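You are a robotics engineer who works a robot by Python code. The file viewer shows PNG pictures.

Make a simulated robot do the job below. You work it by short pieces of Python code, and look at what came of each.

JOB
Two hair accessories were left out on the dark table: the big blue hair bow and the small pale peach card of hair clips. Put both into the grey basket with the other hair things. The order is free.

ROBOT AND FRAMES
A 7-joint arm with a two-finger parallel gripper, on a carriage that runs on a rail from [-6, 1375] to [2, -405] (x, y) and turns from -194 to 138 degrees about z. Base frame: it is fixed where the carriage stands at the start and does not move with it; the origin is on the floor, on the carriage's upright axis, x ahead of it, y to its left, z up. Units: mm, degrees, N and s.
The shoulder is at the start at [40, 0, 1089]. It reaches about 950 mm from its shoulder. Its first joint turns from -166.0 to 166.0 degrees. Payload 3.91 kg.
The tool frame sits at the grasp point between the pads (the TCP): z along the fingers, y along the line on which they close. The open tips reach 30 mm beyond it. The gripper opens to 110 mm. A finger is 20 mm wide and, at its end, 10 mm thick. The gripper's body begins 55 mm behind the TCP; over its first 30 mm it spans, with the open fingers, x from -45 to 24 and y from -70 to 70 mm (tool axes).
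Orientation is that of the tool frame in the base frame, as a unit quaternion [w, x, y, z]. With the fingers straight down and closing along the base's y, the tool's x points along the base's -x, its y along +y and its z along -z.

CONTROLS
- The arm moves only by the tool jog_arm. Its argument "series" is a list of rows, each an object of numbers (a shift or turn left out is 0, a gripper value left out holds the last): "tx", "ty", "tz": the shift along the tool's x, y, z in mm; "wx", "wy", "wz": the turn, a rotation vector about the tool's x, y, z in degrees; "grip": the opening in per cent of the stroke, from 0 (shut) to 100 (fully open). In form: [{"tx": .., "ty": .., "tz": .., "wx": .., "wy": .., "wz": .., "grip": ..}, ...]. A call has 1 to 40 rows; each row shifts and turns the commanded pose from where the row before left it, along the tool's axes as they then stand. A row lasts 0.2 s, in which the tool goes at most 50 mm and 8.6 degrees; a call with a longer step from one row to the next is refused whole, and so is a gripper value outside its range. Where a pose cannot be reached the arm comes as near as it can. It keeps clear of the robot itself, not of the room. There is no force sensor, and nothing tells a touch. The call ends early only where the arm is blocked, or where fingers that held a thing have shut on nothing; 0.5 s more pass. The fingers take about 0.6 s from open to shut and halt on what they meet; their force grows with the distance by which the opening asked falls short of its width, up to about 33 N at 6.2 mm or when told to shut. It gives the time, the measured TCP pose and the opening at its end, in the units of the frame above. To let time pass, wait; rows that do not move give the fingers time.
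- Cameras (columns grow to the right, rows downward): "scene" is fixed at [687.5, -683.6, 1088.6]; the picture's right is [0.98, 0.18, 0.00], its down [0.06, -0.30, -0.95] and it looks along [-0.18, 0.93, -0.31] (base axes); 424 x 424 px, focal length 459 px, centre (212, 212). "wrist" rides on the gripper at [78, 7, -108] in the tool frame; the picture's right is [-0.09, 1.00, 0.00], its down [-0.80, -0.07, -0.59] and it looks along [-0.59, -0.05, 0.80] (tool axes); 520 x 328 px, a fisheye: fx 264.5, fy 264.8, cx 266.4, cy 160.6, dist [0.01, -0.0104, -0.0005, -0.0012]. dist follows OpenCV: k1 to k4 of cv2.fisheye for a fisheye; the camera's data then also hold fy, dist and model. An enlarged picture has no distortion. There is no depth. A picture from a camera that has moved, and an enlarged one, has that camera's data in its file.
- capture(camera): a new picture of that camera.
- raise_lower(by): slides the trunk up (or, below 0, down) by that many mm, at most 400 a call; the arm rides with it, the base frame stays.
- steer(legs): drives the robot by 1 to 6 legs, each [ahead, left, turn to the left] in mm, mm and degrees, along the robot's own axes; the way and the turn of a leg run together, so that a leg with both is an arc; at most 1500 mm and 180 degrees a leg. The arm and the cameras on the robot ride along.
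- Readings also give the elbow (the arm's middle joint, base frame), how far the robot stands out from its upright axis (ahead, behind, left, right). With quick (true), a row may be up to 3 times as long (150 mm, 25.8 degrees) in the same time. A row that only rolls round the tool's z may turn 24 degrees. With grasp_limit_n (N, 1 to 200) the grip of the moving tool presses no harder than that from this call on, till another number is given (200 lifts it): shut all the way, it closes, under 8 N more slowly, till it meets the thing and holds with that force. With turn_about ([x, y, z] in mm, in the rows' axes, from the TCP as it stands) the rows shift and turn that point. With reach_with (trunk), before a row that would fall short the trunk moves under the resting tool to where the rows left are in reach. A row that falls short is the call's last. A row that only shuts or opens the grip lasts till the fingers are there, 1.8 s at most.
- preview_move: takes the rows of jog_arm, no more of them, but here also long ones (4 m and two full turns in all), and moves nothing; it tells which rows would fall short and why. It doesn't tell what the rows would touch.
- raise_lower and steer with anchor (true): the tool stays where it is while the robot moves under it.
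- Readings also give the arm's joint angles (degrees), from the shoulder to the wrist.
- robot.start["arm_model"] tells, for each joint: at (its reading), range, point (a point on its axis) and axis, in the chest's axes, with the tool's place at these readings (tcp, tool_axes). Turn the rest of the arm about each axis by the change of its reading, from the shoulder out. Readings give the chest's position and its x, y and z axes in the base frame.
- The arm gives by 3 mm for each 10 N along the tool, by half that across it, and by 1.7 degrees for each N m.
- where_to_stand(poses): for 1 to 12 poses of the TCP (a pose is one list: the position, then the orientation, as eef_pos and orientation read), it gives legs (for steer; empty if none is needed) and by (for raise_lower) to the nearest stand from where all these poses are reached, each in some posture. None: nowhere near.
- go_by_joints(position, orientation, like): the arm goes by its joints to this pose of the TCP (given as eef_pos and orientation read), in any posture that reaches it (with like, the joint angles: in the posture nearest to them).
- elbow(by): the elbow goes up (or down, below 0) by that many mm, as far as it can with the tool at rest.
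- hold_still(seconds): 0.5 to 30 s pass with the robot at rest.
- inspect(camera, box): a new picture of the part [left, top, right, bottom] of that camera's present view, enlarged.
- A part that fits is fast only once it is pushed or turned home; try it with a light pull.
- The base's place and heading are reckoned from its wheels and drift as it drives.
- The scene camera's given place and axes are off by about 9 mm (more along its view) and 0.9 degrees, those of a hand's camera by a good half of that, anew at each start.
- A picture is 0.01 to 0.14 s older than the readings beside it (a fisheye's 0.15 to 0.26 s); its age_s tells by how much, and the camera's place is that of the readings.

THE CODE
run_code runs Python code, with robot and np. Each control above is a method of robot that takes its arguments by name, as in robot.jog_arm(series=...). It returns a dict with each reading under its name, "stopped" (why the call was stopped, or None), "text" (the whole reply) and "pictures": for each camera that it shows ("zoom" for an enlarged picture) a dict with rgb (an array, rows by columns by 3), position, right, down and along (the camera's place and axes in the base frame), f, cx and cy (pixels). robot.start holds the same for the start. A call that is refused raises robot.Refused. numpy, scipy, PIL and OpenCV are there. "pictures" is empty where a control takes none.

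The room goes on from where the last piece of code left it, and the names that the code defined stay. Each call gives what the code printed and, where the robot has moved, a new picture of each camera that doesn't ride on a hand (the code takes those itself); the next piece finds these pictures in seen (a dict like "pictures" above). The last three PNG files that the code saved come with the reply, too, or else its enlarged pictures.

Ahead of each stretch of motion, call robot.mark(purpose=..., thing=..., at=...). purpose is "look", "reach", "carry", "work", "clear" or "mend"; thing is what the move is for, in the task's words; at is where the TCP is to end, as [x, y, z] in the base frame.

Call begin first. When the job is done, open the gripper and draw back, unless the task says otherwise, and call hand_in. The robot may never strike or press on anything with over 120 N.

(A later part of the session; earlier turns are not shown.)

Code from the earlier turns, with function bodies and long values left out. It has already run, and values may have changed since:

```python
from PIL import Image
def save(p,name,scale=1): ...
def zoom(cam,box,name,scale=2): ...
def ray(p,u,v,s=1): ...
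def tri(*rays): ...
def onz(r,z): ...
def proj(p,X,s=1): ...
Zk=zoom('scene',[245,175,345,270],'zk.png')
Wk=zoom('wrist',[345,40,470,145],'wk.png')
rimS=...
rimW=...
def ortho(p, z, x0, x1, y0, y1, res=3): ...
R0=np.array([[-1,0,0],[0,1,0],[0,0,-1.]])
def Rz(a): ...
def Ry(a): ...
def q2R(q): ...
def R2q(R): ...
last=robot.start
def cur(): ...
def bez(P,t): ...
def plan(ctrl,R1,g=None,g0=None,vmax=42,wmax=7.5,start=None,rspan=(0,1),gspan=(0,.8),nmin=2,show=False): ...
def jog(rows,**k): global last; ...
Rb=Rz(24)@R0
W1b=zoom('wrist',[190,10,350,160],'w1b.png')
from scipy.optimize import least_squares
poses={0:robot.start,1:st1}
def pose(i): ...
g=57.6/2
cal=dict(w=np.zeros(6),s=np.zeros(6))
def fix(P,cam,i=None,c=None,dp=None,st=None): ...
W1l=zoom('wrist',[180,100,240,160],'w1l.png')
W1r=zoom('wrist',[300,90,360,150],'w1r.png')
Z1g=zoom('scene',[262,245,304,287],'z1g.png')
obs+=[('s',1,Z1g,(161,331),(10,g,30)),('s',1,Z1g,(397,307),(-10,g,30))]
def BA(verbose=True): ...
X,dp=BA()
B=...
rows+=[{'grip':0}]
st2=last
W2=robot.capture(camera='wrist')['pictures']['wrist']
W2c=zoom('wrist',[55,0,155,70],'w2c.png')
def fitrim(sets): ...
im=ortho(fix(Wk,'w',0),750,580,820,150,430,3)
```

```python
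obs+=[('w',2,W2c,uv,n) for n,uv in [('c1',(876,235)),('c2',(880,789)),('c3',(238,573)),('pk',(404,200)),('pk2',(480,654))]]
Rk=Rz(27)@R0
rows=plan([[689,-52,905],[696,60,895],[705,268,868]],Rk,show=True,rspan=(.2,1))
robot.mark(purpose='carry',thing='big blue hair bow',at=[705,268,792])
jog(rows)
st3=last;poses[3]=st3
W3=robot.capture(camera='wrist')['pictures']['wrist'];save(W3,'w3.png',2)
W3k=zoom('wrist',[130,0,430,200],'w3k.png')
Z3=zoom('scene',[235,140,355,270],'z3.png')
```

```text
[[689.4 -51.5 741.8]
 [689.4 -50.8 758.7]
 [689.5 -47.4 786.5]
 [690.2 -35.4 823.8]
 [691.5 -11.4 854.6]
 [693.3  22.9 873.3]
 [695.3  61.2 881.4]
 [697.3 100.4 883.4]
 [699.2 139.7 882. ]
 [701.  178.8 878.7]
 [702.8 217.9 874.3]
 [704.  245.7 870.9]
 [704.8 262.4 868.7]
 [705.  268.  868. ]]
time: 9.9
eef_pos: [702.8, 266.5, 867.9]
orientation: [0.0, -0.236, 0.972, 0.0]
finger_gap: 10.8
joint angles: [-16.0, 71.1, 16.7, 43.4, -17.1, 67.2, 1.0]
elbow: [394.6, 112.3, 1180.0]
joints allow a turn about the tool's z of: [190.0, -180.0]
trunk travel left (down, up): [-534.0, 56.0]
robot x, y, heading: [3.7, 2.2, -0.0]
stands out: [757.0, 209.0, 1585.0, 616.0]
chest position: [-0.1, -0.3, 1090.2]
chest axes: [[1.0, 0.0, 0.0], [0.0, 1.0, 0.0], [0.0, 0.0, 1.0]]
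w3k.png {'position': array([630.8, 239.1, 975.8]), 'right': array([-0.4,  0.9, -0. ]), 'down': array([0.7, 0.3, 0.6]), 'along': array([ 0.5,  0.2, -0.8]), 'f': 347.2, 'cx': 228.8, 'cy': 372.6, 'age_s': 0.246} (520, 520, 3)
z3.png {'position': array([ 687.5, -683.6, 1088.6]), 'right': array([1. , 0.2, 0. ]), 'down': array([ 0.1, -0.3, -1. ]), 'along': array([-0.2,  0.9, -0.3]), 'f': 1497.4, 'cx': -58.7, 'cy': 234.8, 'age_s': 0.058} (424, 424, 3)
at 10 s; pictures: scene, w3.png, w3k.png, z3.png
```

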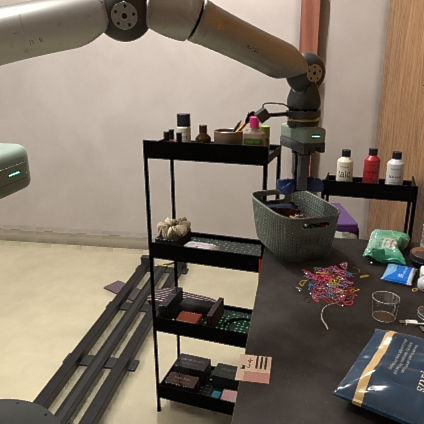

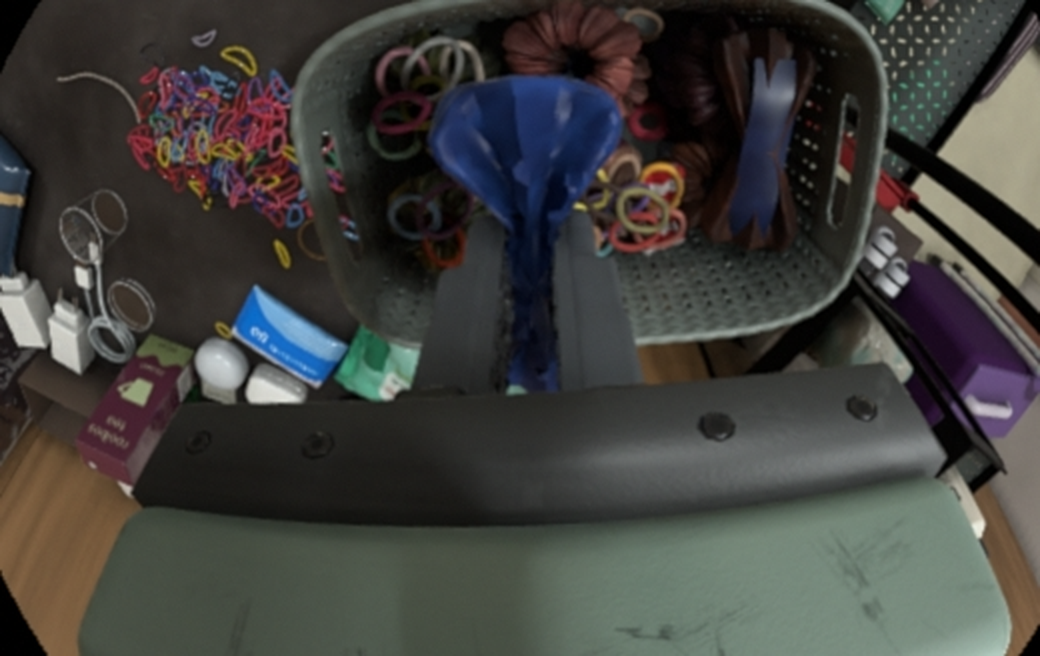

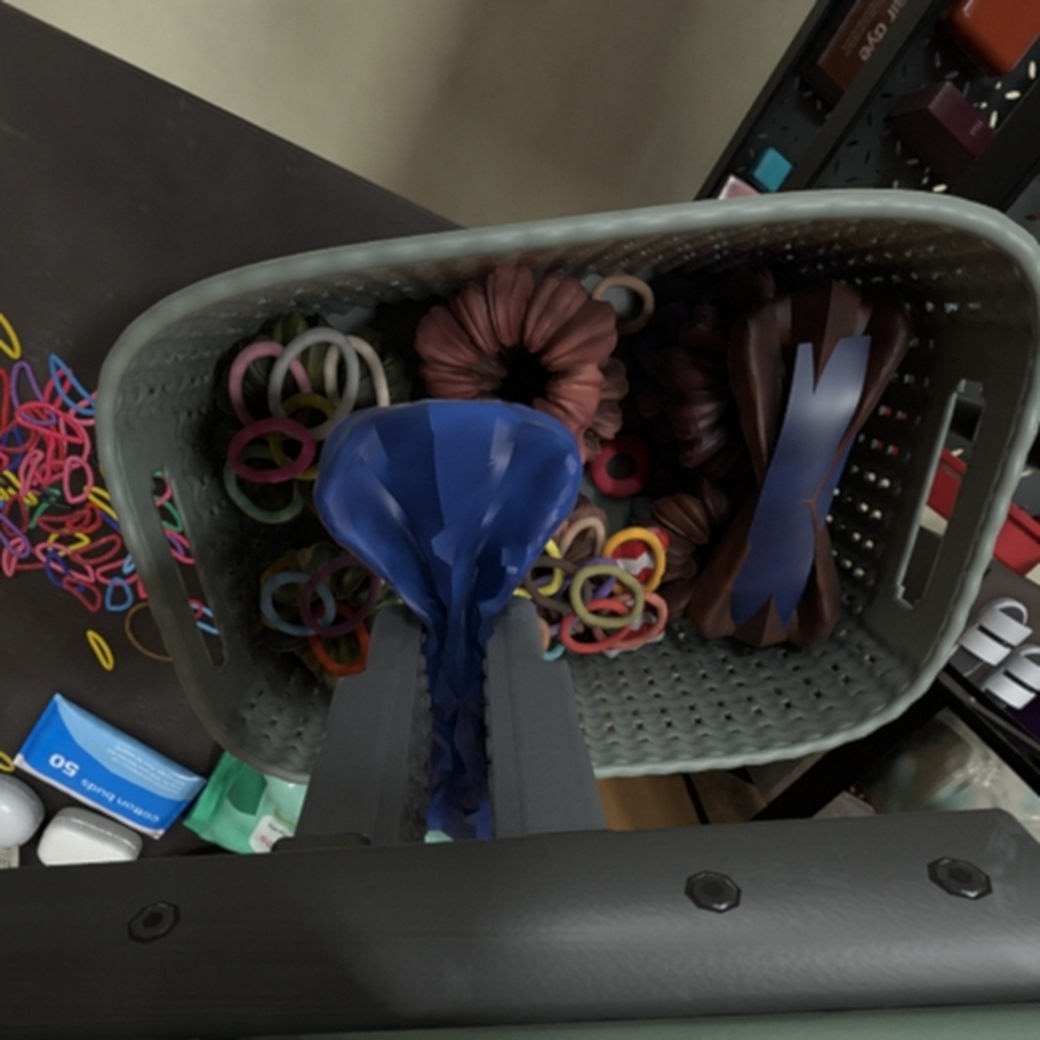

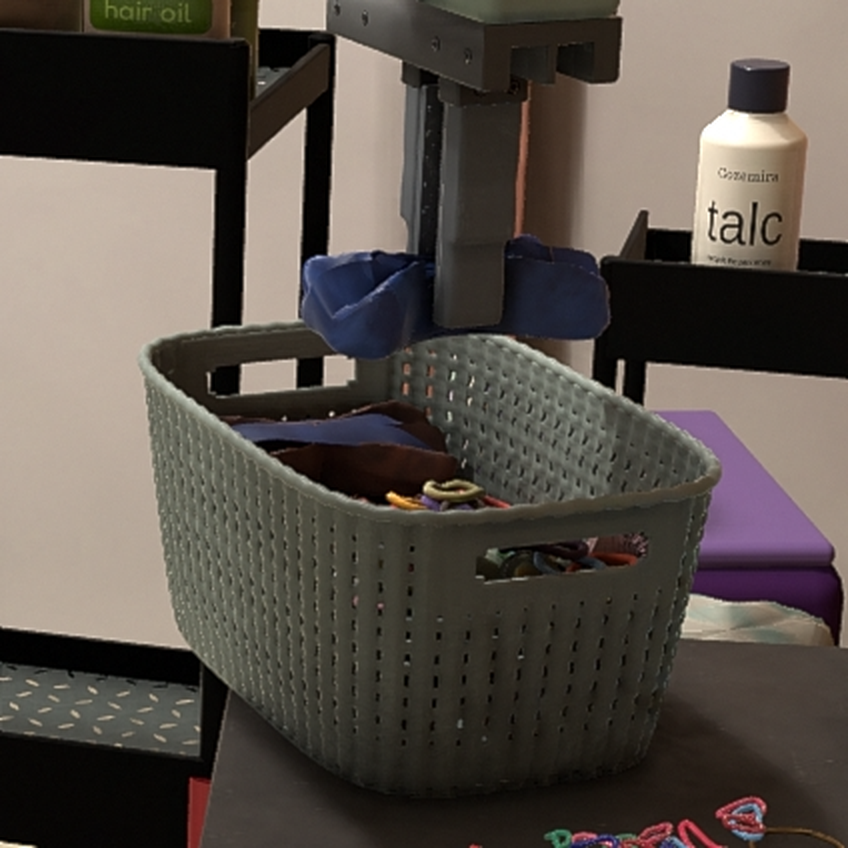

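```python
obs+=[('w',3,W3k,(607,596),'olive')]
X,dp=BA()
A=fix(W3k,'w',3,dp=dp[3]);Bk=fix(Wk,'w',0,dp=dp[0])
rim3=[(112,400),(140,330),(230,280),(400,250),(600,226),(850,203),(960,212),(1030,270),(1030,430),(990,570),(940,660),(870,728),(750,760),(620,772),(290,778),(215,725),(160,620),(120,500)]
rim=fitrim([(fix(Zk,'s'),rimS),(Bk,rimW),(A,rim3)])
def bk(P): return np.r_[(P[:2]-rim[:2])@Rz(rim[2])[:2,:2],P[2]]
for n,a,b in [('scrunchie hole',(522,372),(335,527)),('orange',(635,557),(480,603)),('olive',(607,596),(467,648)),('white ring',(315,382),(187,612)),('cream ring',(355,378),(243,615)),('magenta',(271,451),(160,660)),('red',(620,466),(420,520)),('tan',(583,540),(422,612)),('ribbon',(797,343),(584,408))]:
    P,e=tri(ray(A,*a,2),ray(Bk,*b,2));print(n,P,bk(P),e)
for n,a,b in [('blue ring',(298,603),(615,458)),('purple',(342,595),(580,437))]:
    P,e=tri(ray(A,*a,2),ray(fix(Zk,'s'),*b,2));print(n,P,bk(P),e)
P,e=tri(ray(Bk,296,770,2),ray(fix(Zk,'s'),675,432,2));print('pink pom',P,bk(P),e)
print('tcp',bk(cur()[0]))
```

```text
cost 20.94749673046554 57
{'w': array([-5.67, -0.35,  2.38,  0.26,  0.  ,  0.55]), 's': array([ 1.55, -2.37,  4.64, -0.29,  0.29, -0.49]), 'f': array([-0.23,  1.12, -0.01])} {'w': array([0.61, 0.43, 0.91, 0.14, 0.15, 0.14]), 's': array([2.89, 2.88, 3.37, 0.25, 0.26, 0.18]), 'f': array([0.11, 0.2 , 0.5 ])}
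{0: array([ 0.11, -0.28, -0.01, -0.07, -0.02,  0.02]), 1: array([-0.37,  0.24,  0.59, -0.02,  0.04, -0.03]), 2: array([ 0.12,  0.17, -0.61,  0.07,  0.02,  0.05]), 3: array([ 0.13, -0.12, -0.  , -0.02, -0.02, -0.01])}
c0 [ 628.7 -193.8  702.1] [0.7 0.7 1. ]
c1 [ 629.3 -138.1  702. ] [0.6 0.6 1. ]
c2 [ 672.9 -138.4  702.1] [0.6 0.6 0.9]
c3 [ 672.3 -193.7  702.1] [0.7 0.8 1. ]
knot [688.7 -52.1 728. ] [0.6 0.6 1. ]
olive [708.6 321.  759.7] [1.3 1.7 2.3]
pk [ 639.  -173.7  702.1] [0.6 0.7 1. ]
pk2 [ 672.4 -173.9  702.1] [0.6 0.7 1. ]
rack [624.8 443.  892.4] [2.2 5.2 3.6]
str [753.5 -55.  702.6] [0.8 0.7 1.3]
  res w 0 (10, 55, 30) [-0.2  3.4]
  res w 0 (-10, 55, 30) [0.5 1.9]
[692.5 291.4  27.2 218.1 139.4  44.2 797.7] 4.487182976579859
scrunchie hole [660.9 267.4 755.1] [-39.1  -6.9 755.1] [2.2 2.2]
orange [696.2 326.7 750. ] [ 19.4  29.7 750. ] [1. 1.]
olive [709.7 322.5 756.8] [ 29.5  19.8 756.8] [1. 1.]
white ring [681.8 216.3 767.3] [-43.8 -61.9 767.3] [1.5 1.5]
cream ring [674.3 226.8 788.2] [-45.7 -49.2 788.2] [3. 3.]
magenta [701.6 209.9 766. ] [-29.2 -76.7 766. ] [0.7 0.7]
red [678.3 319.1 712.2] [ -0.   31.1 712.2] [0.7 0.7]
tan [698.5 308.8 747.2] [ 13.3  12.7 747.2] [1.3 1.3]
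ribbon [626.  327.8 770.7] [-42.5  62.8 770.7] [0.8 0.8]
blue ring [744.5 228.2 767.3] [ 17.4 -80.  767.3] [0.2 0.2]
purple [736.5 240.6 767.9] [ 15.9 -65.3 767.9] [0.3 0.3]
pink pom [758.7 273.  757.2] [ 50.5 -46.6 757.2] [3.7 3.7]
tcp [ -2.2 -26.8 867.9]
at 10 s; pictures: none, as the robot has not moved
```

```python
def kb(x,y,z): return np.r_[rim[:2]+Rz(rim[2])[:2,:2]@[x,y],z]
T=kb(-2,10,795);print(T)
robot.mark(purpose='carry',thing='big blue hair bow',at=T.tolist())
rows=plan([kb(-2,10,850),T],Rk,vmax=25,show=True)
jog(rows)
W4=robot.capture(camera='wrist')['pictures']['wrist'];save(W4,'w4.png',2)
Z4=zoom('scene',[235,150,355,270],'z4.png')
```

```text
[686.2 299.4 795. ]
[[699.2 273.5 863.4]
 [692.1 287.8 847.3]
 [687.9 296.  826.6]
 [686.3 299.1 804.1]
 [686.2 299.4 795. ]]
time: 11.3
eef_pos: [688.2, 300.5, 795.2]
orientation: [-0.001, -0.232, 0.973, 0.0]
finger_gap: 10.8
joint angles: [-19.6, 78.1, 15.6, 40.6, -17.2, 62.9, 4.1]
elbow: [392.9, 137.0, 1132.3]
joints allow a turn about the tool's z of: [180.0, -190.0]
trunk travel left (down, up): [-534.0, 56.0]
robot x, y, heading: [3.7, 2.2, -0.0]
stands out: [744.0, 209.0, 1585.0, 616.0]
chest position: [-0.0, -0.3, 1090.2]
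chest axes: [[1.0, 0.0, -0.0001], [0.0, 1.0, 0.0], [0.0001, 0.0, 1.0]]
z4.png {'position': array([ 687.5, -683.6, 1088.6]), 'right': array([1. , 0.2, 0. ]), 'down': array([ 0.1, -0.3, -1. ]), 'along': array([-0.2,  0.9, -0.3]), 'f': 1622.1, 'cx': -81.3, 'cy': 219.1, 'age_s': 0.063} (424, 424, 3)
at 12 s; pictures: scene, w4.png, z4.png
```

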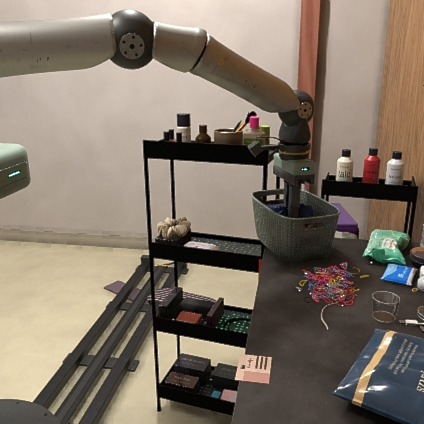

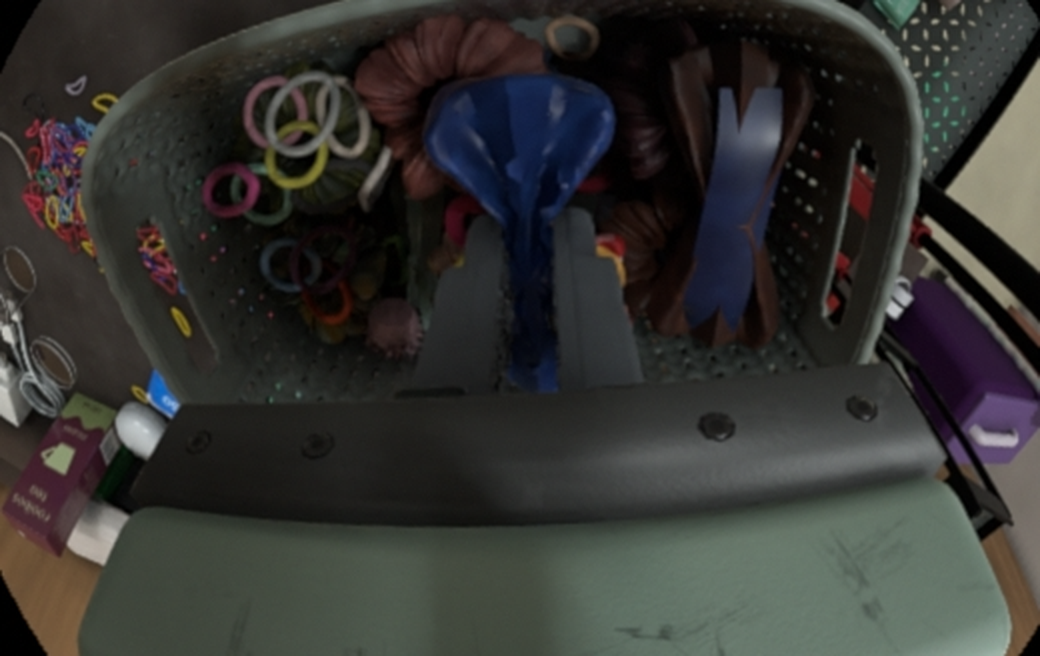

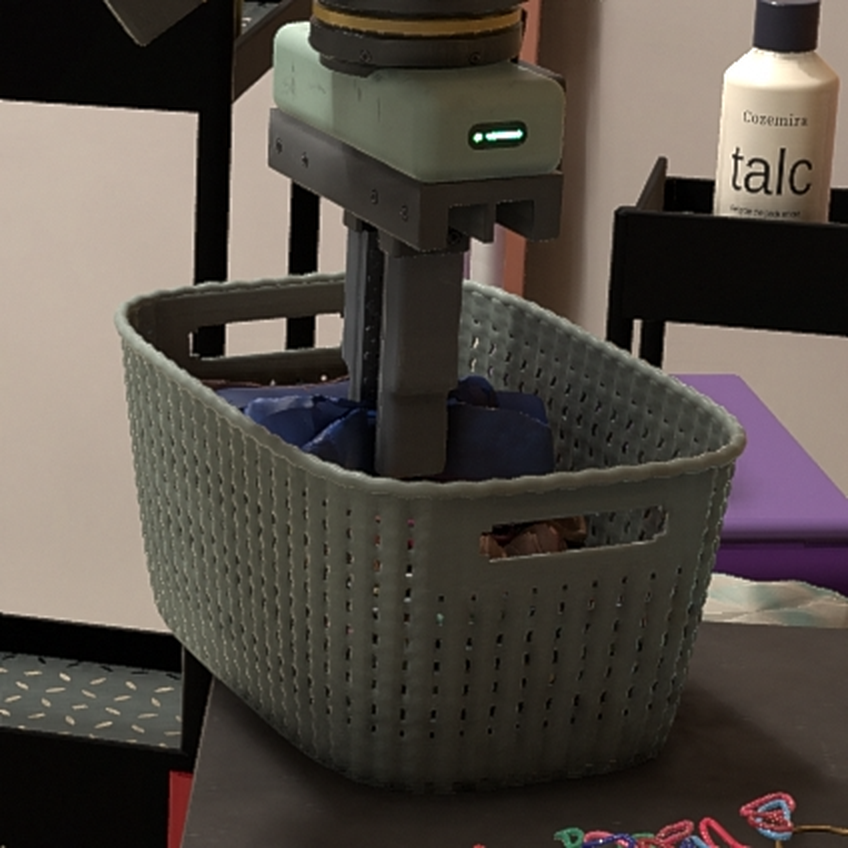

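```python
st4=last
W4k=zoom('wrist',[90,0,290,200],'w4k.png')
W4m=zoom('wrist',[230,0,430,200],'w4m.png')
Z4k=zoom('scene',[245,175,345,270],'z4k.png')
for n in('w4k.png','w4m.png'):
    a=np.array(Image.open(n))/255.;Image.fromarray((a**.6*255).astype('uint8')).save(n)
```

```text
w4k.png {'position': array([616. , 272. , 904.3]), 'right': array([-0.4,  0.9, -0. ]), 'down': array([0.7, 0.3, 0.6]), 'along': array([ 0.6,  0.2, -0.8]), 'f': 501.8, 'cx': 468.5, 'cy': 428.6, 'age_s': 0.236} (520, 520, 3)
w4m.png {'position': array([616. , 272. , 904.3]), 'right': array([-0.4,  0.9, -0. ]), 'down': array([0.7, 0.3, 0.6]), 'along': array([ 0.6,  0.2, -0.8]), 'f': 521.8, 'cx': 82.4, 'cy': 429.3, 'age_s': 0.236} (520, 520, 3)
z4k.png {'position': array([ 687.5, -683.6, 1088.6]), 'right': array([1. , 0.2, 0. ]), 'down': array([ 0.1, -0.3, -1. ]), 'along': array([-0.2,  0.9, -0.3]), 'f': 1946.6, 'cx': -139.9, 'cy': 167.5, 'age_s': 0.08} (424, 424, 3)
at 12 s; pictures: z4k.png, w4k.png, w4m.png
```

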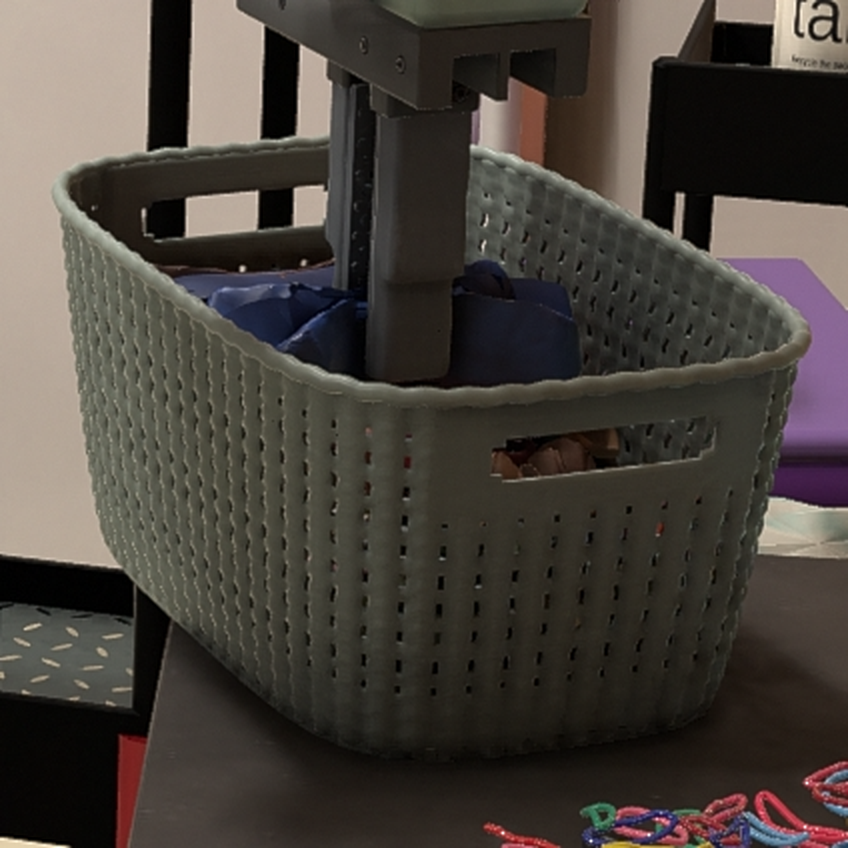

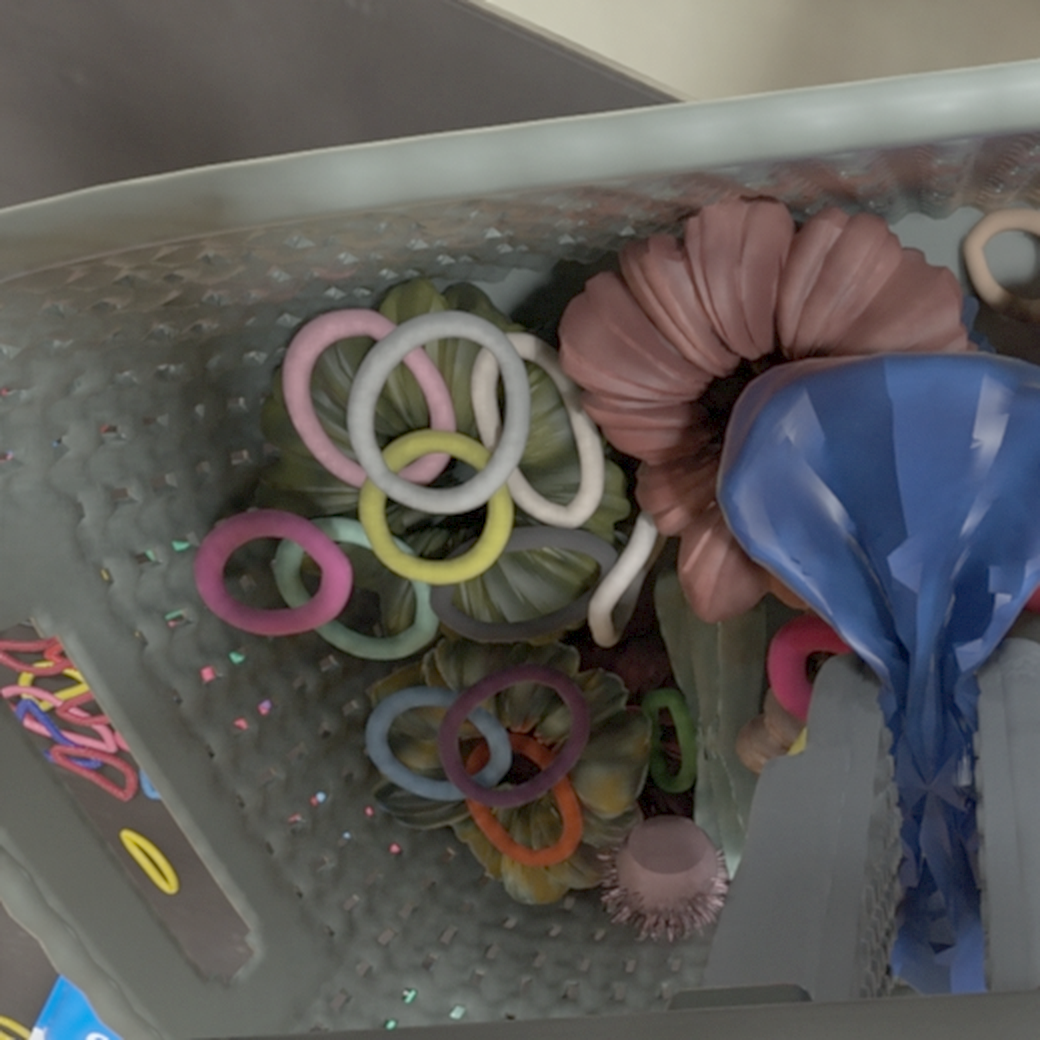

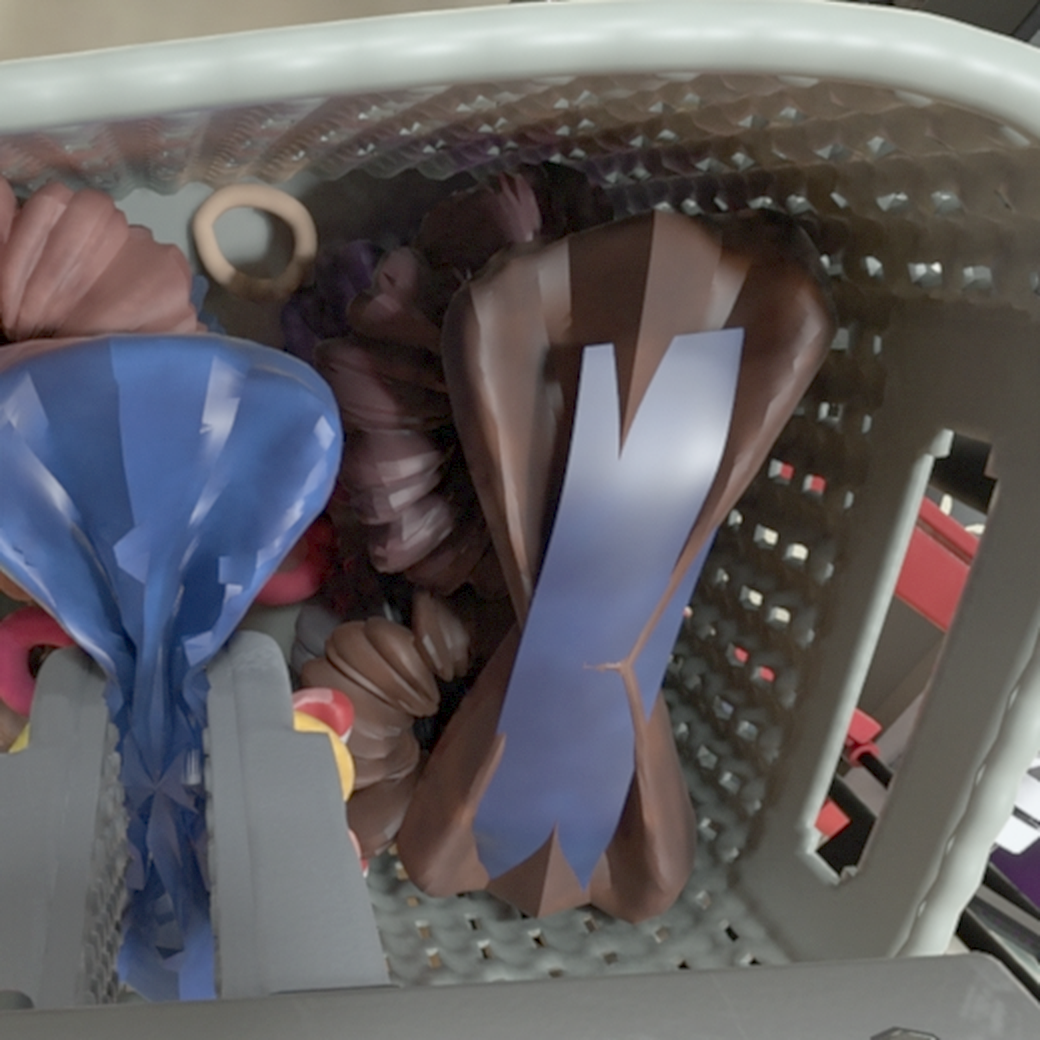

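```python
p,R=cur()
T=p+[0,-6,68]
robot.mark(purpose='clear',thing='big blue hair bow',at=T.tolist())
rows=[{'grip':38}]+plan([p+[0,0,50],T],R,vmax=28)
jog(rows)
st5=last
W5=robot.capture(camera='wrist')['pictures']['wrist'];save(W5,'w5.png',2)
Z5k=zoom('scene',[245,175,345,270],'z5k.png')
```

```text
time: 13.8
eef_pos: [687.4, 292.9, 862.7]
orientation: [-0.001, -0.232, 0.973, 0.001]
finger_gap: 42.0
joint angles: [-17.7, 70.4, 18.0, 46.0, -18.5, 65.8, 4.9]
elbow: [385.6, 122.6, 1182.9]
joints allow a turn about the tool's z of: [180.0, -190.0]
trunk travel left (down, up): [-534.0, 56.0]
robot x, y, heading: [3.8, 2.2, -0.0]
stands out: [742.0, 209.0, 1585.0, 616.0]
chest position: [0.1, -0.2, 1089.6]
chest axes: [[1.0, 0.0, -0.0001], [0.0, 1.0, -0.0001], [0.0001, 0.0001, 1.0]]
z5k.png {'position': array([ 687.5, -683.6, 1088.6]), 'right': array([1. , 0.2, 0. ]), 'down': array([ 0.1, -0.3, -1. ]), 'along': array([-0.2,  0.9, -0.3]), 'f': 1946.6, 'cx': -139.9, 'cy': 167.5, 'age_s': 0.069} (424, 424, 3)
at 14 s; pictures: scene, w5.png, z5k.png
```

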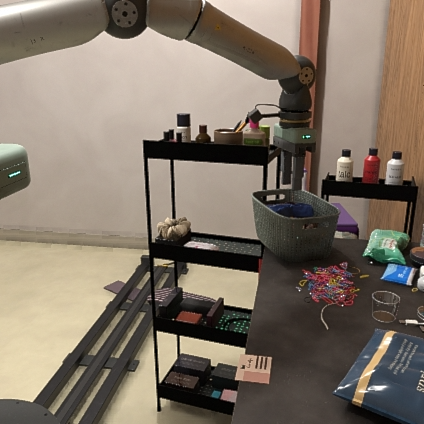

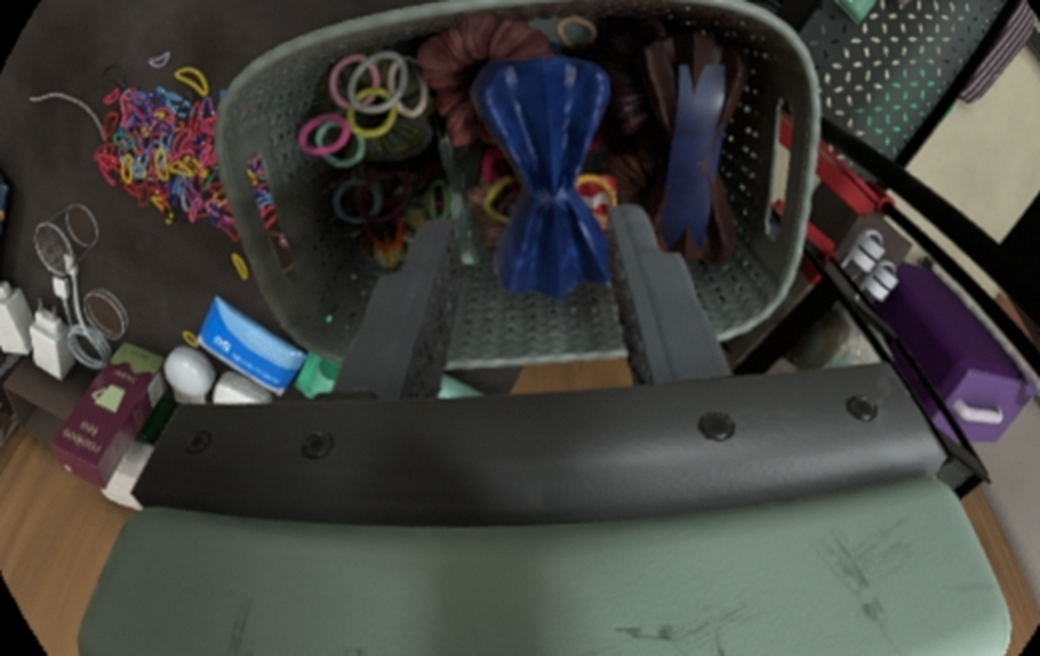

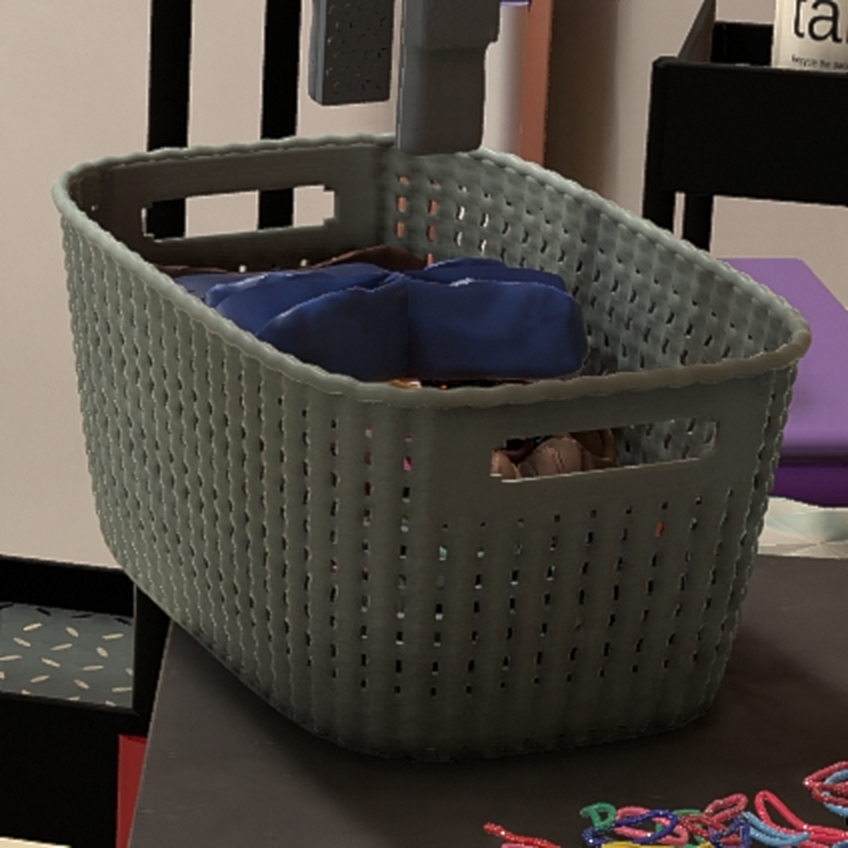

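```python
W5k=robot.inspect(camera='wrist',box=[100,0,300,190])['pictures']['zoom']
Rc=Rz(-0.6)@R0
T=np.array([622.5,-166,750.])
rows=plan([[660,60,880],[622.5,-166,880],T],Rc,g=65.5,show=True,rspan=(0,.85))
print(robot.preview_move(series=rows+[{'tz':25}])['text'])
robot.mark(purpose='reach',thing='small pale peach card of hair clips',at=[623.5,-166,726])
jog(rows)
st6=last;poses[6]=st6
W6=robot.capture(camera='wrist')['pictures']['wrist'];save(W6,'w6.png',2)
W6c=zoom('wrist',[175,60,355,200],'w6c.png')
Z6=zoom('scene',[215,325,290,400],'z6.png')
```

```text
[[ 686.8  288.2  863.1]
 [ 685.1  273.9  864.1]
 [ 682.3  250.2  865.7]
 [ 678.1  216.9  867.6]
 [ 672.9  176.6  869.4]
 [ 667.5  136.2  870.5]
 [ 662.    95.8  870.6]
 [ 656.3   55.5  869.5]
 [ 650.5   15.2  866.6]
 [ 644.5  -24.7  861.4]
 [ 638.6  -64.1  853. ]
 [ 632.7 -102.   839.4]
 [ 627.4 -136.   817.7]
 [ 624.1 -156.5  791.6]
 [ 622.8 -164.2  769.1]
 [ 622.5 -165.9  754.8]
 [ 622.5 -166.   750. ]]
every row is in reach
time: 18.0
eef_pos: [622.4, -164.4, 751.5]
orientation: [0.001, 0.004, 1.0, -0.001]
finger_gap: 70.8
joint angles: [22.1, 64.7, 10.0, 78.8, -14.9, 37.8, -5.4]
elbow: [373.7, -129.2, 1218.5]
joints allow a turn about the tool's z of: [220.0, -190.0]
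trunk travel left (down, up): [-534.0, 56.0]
robot x, y, heading: [3.8, 2.2, -0.0]
stands out: [673.0, 209.0, 1585.0, 616.0]
chest position: [-0.1, -0.3, 1090.2]
chest axes: [[1.0, 0.0, 0.0], [0.0, 1.0, 0.0], [0.0, 0.0, 1.0]]
w6c.png {'position': array([ 545.1, -156. ,  859.4]), 'right': array([0.1, 1. , 0. ]), 'down': array([ 0.8, -0.1,  0.6]), 'along': array([ 0.6, -0.1, -0.8]), 'f': 698.3, 'cx': 264.3, 'cy': 350.6, 'age_s': 0.218} (520, 520, 3)
z6.png {'position': array([ 687.5, -683.6, 1088.6]), 'right': array([1. , 0.2, 0. ]), 'down': array([ 0.1, -0.3, -1. ]), 'along': array([-0.2,  0.9, -0.3]), 'f': 2595.4, 'cx': -17.0, 'cy': -638.8, 'age_s': 0.063} (424, 424, 3)
at 18 s; pictures: scene, w6.png, w6c.png, z6.png
```

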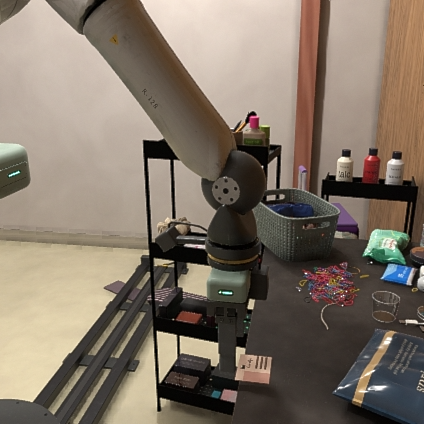

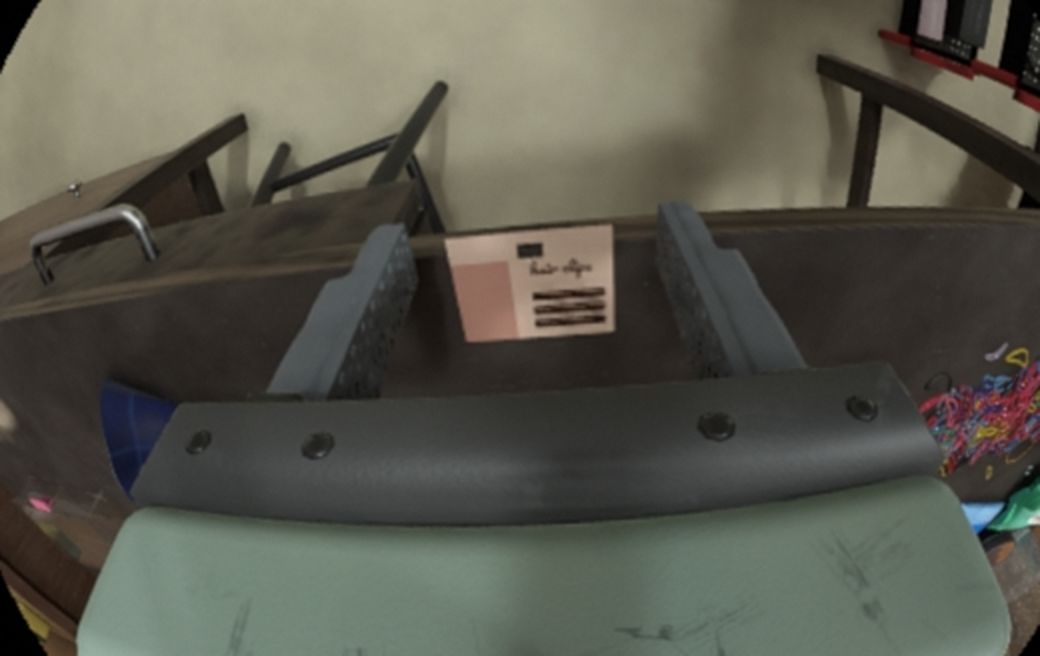

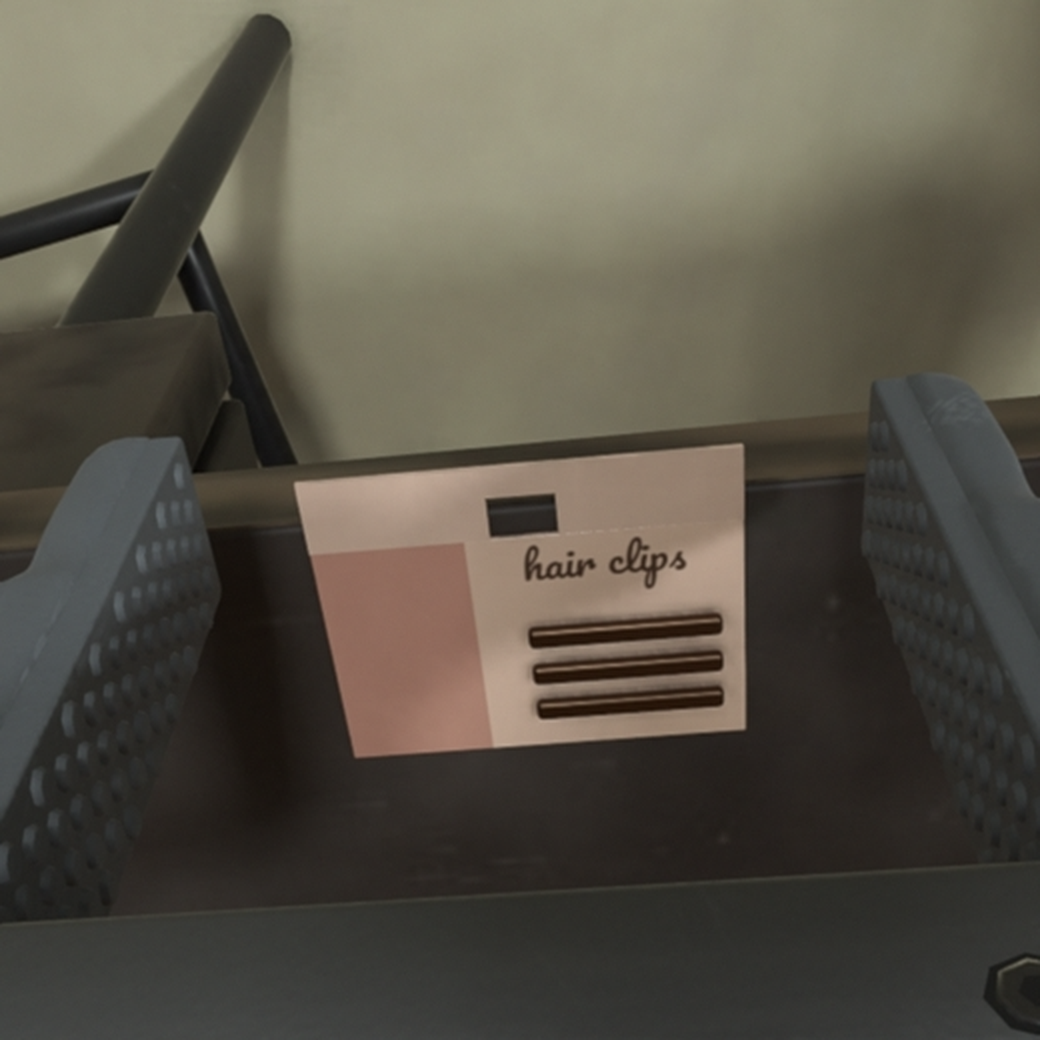

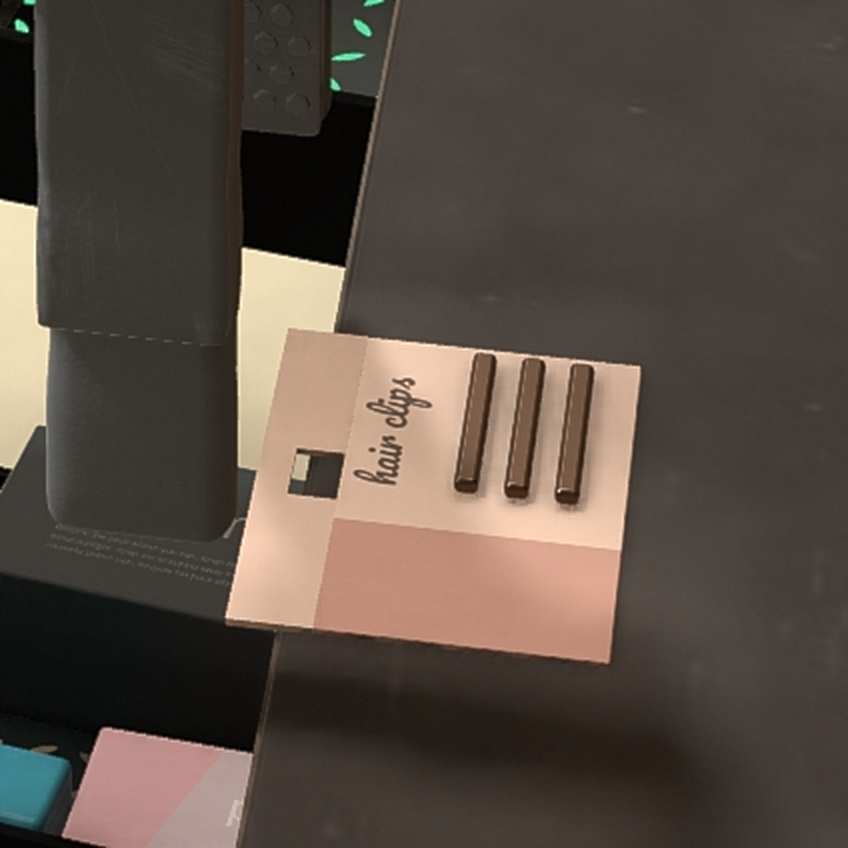

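```python
g=70.8/2
obs+=[('w',6,W6c,uv,n) for n,uv in [('c0',(294,483)),('c1',(743,444)),('c2',(746,729)),('c3',(356,758)),('pk',(465,543)),('pk2',(493,748))]]
obs+=[('w',6,W6c,(180,436),(10,-g,30)),('w',6,W6c,(872,380),(10,g,30)),('w',6,W6c,(221,593),(-10,-g,30)),('w',6,W6c,(863,543),(-10,g,30))]
obs+=[('s',6,Z6,(320,137),(-10,g,30))]
X,dp=BA()
print('tcp',pose(6)[0]+dp[6][:3])
zt=X['c0'][2]-1
print('edge scene',[onz(ray(fix(Z6,'s'),*q,2),zt-.5) for q in [(395,0),(345,268),(334,330),(273,634),(250,750)]])
print('edge wrist',[onz(ray(fix(W6c,'w',6,dp=dp[6]),*q,2),zt) for q in [(0,551),(212,531),(300,524),(748,481),(860,472)]])
p,R=pose(6)
for q in [(-10,-g,30),(-10,-g-6,30),(10,-g-6,30),(-10,g,30),(-10,-g-4,15),(10,-g-7,15)]: print(q,proj(fix(Z6,'s'),p+dp[6][:3]+R@np.array(q),2))
```

```text
cost 26.75236844356071 79
{'w': array([-5.96, -0.38,  2.51,  0.3 ,  0.09,  0.47]), 's': array([ 2.62, -4.41,  5.86, -0.33,  0.25, -0.4 ]), 'f': array([-0.25,  1.06, -0.01])} {'w': array([0.49, 0.39, 0.78, 0.13, 0.13, 0.13]), 's': array([2.76, 2.31, 3.16, 0.23, 0.24, 0.17]), 'f': array([0.1 , 0.17, 0.5 ])}
{0: array([ 0.16, -0.28,  0.11, -0.08, -0.06,  0.01]), 1: array([-0.27,  0.11,  0.49, -0.04,  0.03, -0.03]), 2: array([ 0.15, -0.01, -0.69,  0.06,  0.02,  0.05]), 3: array([ 0.11, -0.12, -0.01, -0.02, -0.02, -0.01]), 6: array([-0.16,  0.31,  0.07,  0.02,  0.05,  0.02])}
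c0 [ 629.  -194.3  701.5] [0.5 0.5 0.8]
c1 [ 629.6 -138.6  701.4] [0.4 0.4 0.8]
c2 [ 673.3 -138.8  701.5] [0.4 0.4 0.8]
c3 [ 672.8 -194.3  701.6] [0.5 0.5 0.8]
knot [689.  -52.3 727.6] [0.5 0.6 1. ]
olive [708.4 320.8 759.5] [1.2 1.6 2.2]
pk [ 639.4 -174.2  701.5] [0.5 0.5 0.8]
pk2 [ 672.9 -174.4  701.5] [0.5 0.5 0.8]
rack [624.1 442.2 892.5] [2.1 5.  3.5]
str [753.8 -55.2 702. ] [0.8 0.7 1.2]
  res w 0 (10, 55, 30) [-0.2  3.6]
  res w 0 (-10, 55, 30) [0.5 2.1]
tcp [ 622.2 -164.1  751.6]
edge scene [array([635. , -59.4, 700. ]), array([ 635. , -122.7,  700. ]), array([ 635.1, -135.8,  700. ]), array([ 634.6, -194.1,  700. ]), array([ 634.4, -213.8,  700. ])]
edge wrist [array([ 635.2, -234.3,  700.5]), array([ 635.1, -206.3,  700.5]), array([ 635.2, -194.9,  700.5]), array([ 635. , -138. ,  700.5]), array([ 635.1, -124.1,  700.5])]
(-10, -35.4, 30) [246.9 502.5]
(-10, -41.4, 30) [239.7 536.3]
(10, -41.4, 30) [ 62.4 516. ]
(-10, 35.4, 30) [323.3 147.4]
(-10, -39.4, 15) [243.4 410.9]
(10, -42.4, 15) [ 60.7 407.7]
at 18 s; pictures: none, as the robot has not moved
```

```python
p,R=cur()
T=p+[1.4,-2.2,-26.5]
robot.mark(purpose='reach',thing='small pale peach card of hair clips',at=T.tolist())
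rows=plan([p+[1.4,-2.2,-10],T],R,vmax=10)
jog(rows)
st7=last;poses[7]=st7
W7c=zoom('wrist',[175,60,355,200],'w7c.png')
Z7=zoom('scene',[215,335,285,405],'z7.png')
```

```text
time: 19.3
eef_pos: [623.2, -165.5, 724.5]
orientation: [0.0, 0.004, 1.0, -0.001]
finger_gap: 70.8
joint angles: [22.0, 68.1, 9.6, 76.6, -15.1, 36.6, -5.6]
elbow: [382.1, -131.1, 1196.5]
joints allow a turn about the tool's z of: [220.0, -190.0]
trunk travel left (down, up): [-534.0, 56.0]
robot x, y, heading: [3.8, 2.2, -0.0]
stands out: [674.0, 209.0, 1585.0, 616.0]
chest position: [-0.0, -0.3, 1090.2]
chest axes: [[1.0, 0.0, 0.0], [0.0, 1.0, 0.0], [0.0, 0.0, 1.0]]
w7c.png {'position': array([ 546.7, -158.5,  832.3]), 'right': array([ 0.1,  1. , -0. ]), 'down': array([ 0.8, -0.1,  0.6]), 'along': array([ 0.6, -0.1, -0.8]), 'f': 698.3, 'cx': 264.3, 'cy': 350.6, 'age_s': 0.221} (520, 520, 3)
z7.png {'position': array([ 687.5, -683.6, 1088.6]), 'right': array([1. , 0.2, 0. ]), 'down': array([ 0.1, -0.3, -1. ]), 'along': array([-0.2,  0.9, -0.3]), 'f': 2780.8, 'cx': -18.2, 'cy': -745.0, 'age_s': 0.1} (424, 424, 3)
at 19 s; pictures: scene, w7c.png, z7.png
```

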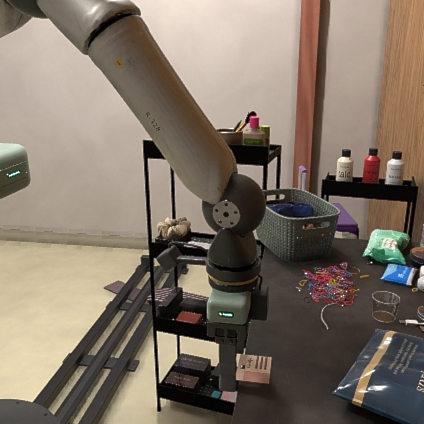

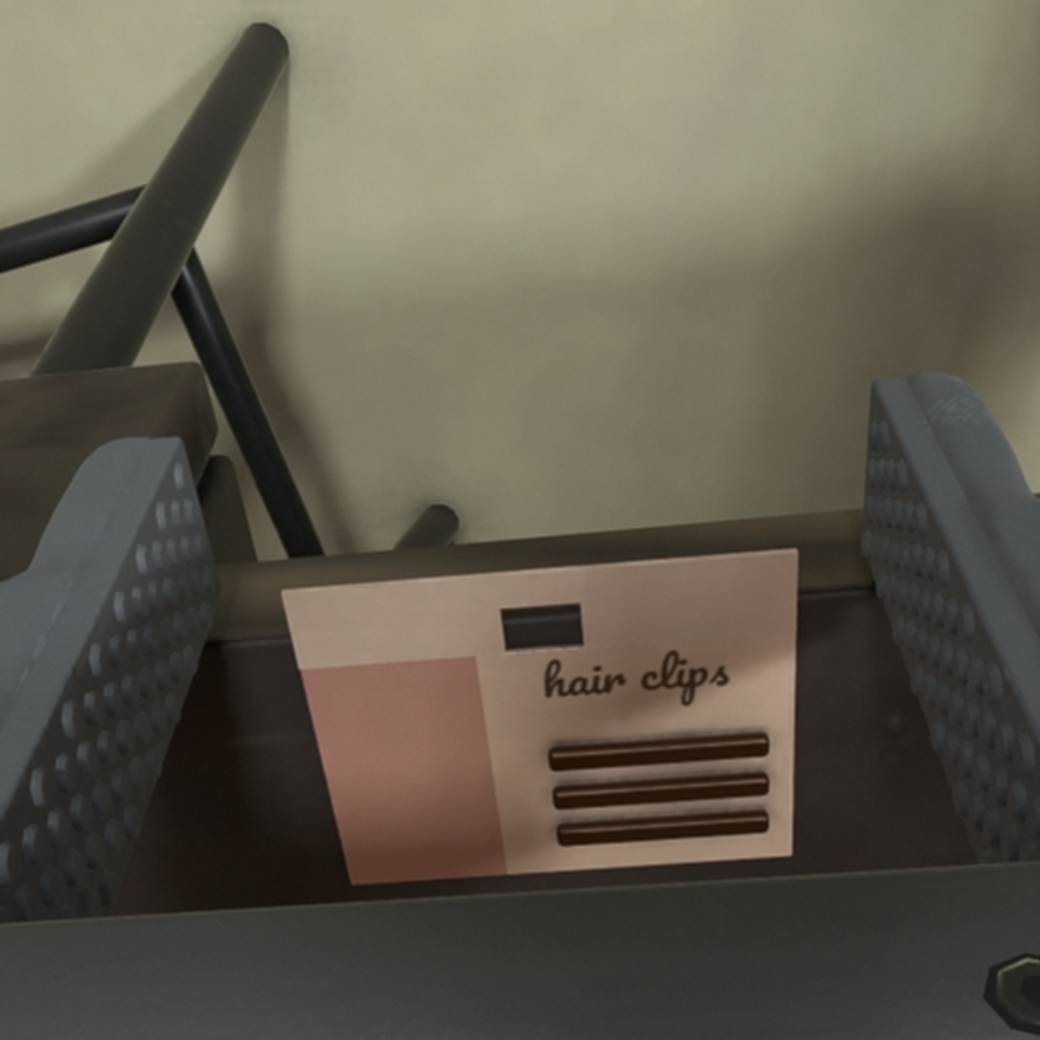

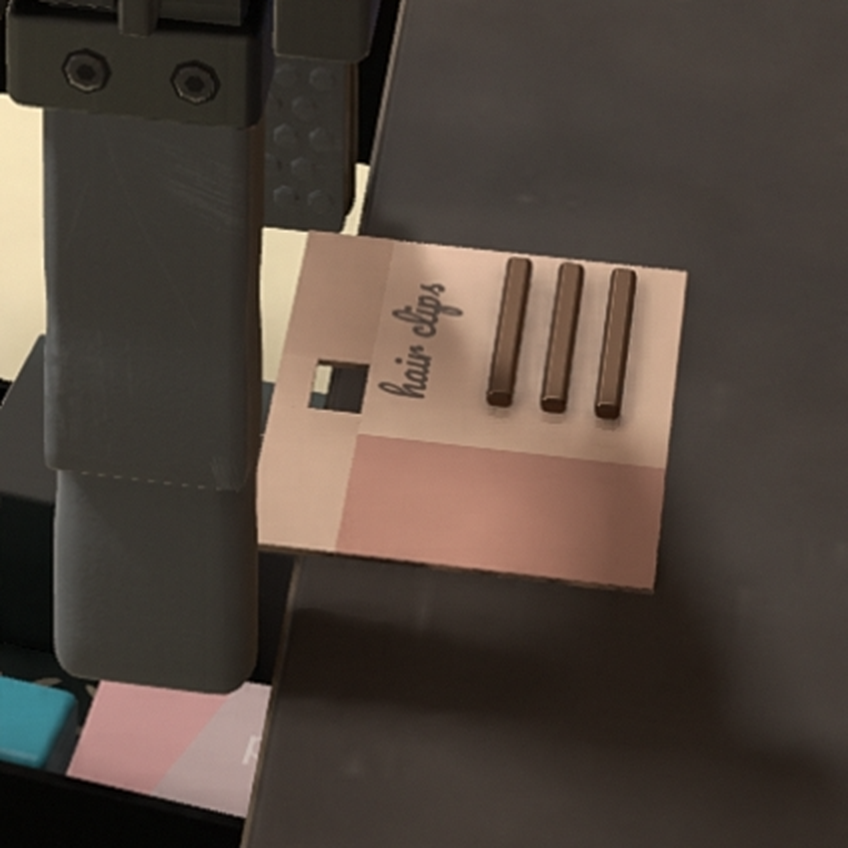

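```python
p,R=cur()
robot.mark(purpose='reach',thing='small pale peach card of hair clips',at=(p+[1.8,-.8,0]).tolist())
jog([{'tx':-1.8,'ty':-.8,'wz':-.8},{},{'grip':0}],grasp_limit_n=6)
st8=last
W8c=zoom('wrist',[175,60,355,200],'w8c.png')
Z8=zoom('scene',[215,335,285,405],'z8.png')
```

```text
time: 21.1
eef_pos: [626.9, -168.2, 725.9]
orientation: [0.001, -0.003, 1.0, -0.001]
finger_gap: 55.6
joint angles: [22.1, 68.4, 9.8, 75.9, -15.3, 37.0, -6.4]
elbow: [384.3, -133.4, 1192.9]
joints allow a turn about the tool's z of: [220.0, -190.0]
trunk travel left (down, up): [-534.0, 56.0]
robot x, y, heading: [3.8, 2.2, -0.0]
stands out: [677.0, 209.0, 1585.0, 616.0]
chest position: [-0.0, -0.3, 1090.2]
chest axes: [[1.0, 0.0, 0.0], [0.0, 1.0, 0.0], [0.0, 0.0, 1.0]]
w8c.png {'position': array([ 548.5, -161. ,  833.4]), 'right': array([0.1, 1. , 0. ]), 'down': array([ 0.8, -0.1,  0.6]), 'along': array([ 0.6, -0. , -0.8]), 'f': 698.3, 'cx': 264.3, 'cy': 350.6, 'age_s': 0.243} (520, 520, 3)
z8.png {'position': array([ 687.5, -683.6, 1088.6]), 'right': array([1. , 0.2, 0. ]), 'down': array([ 0.1, -0.3, -1. ]), 'along': array([-0.2,  0.9, -0.3]), 'f': 2780.8, 'cx': -18.2, 'cy': -745.0, 'age_s': 0.088} (424, 424, 3)
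at 21 s; pictures: scene, w8c.png, z8.png
```

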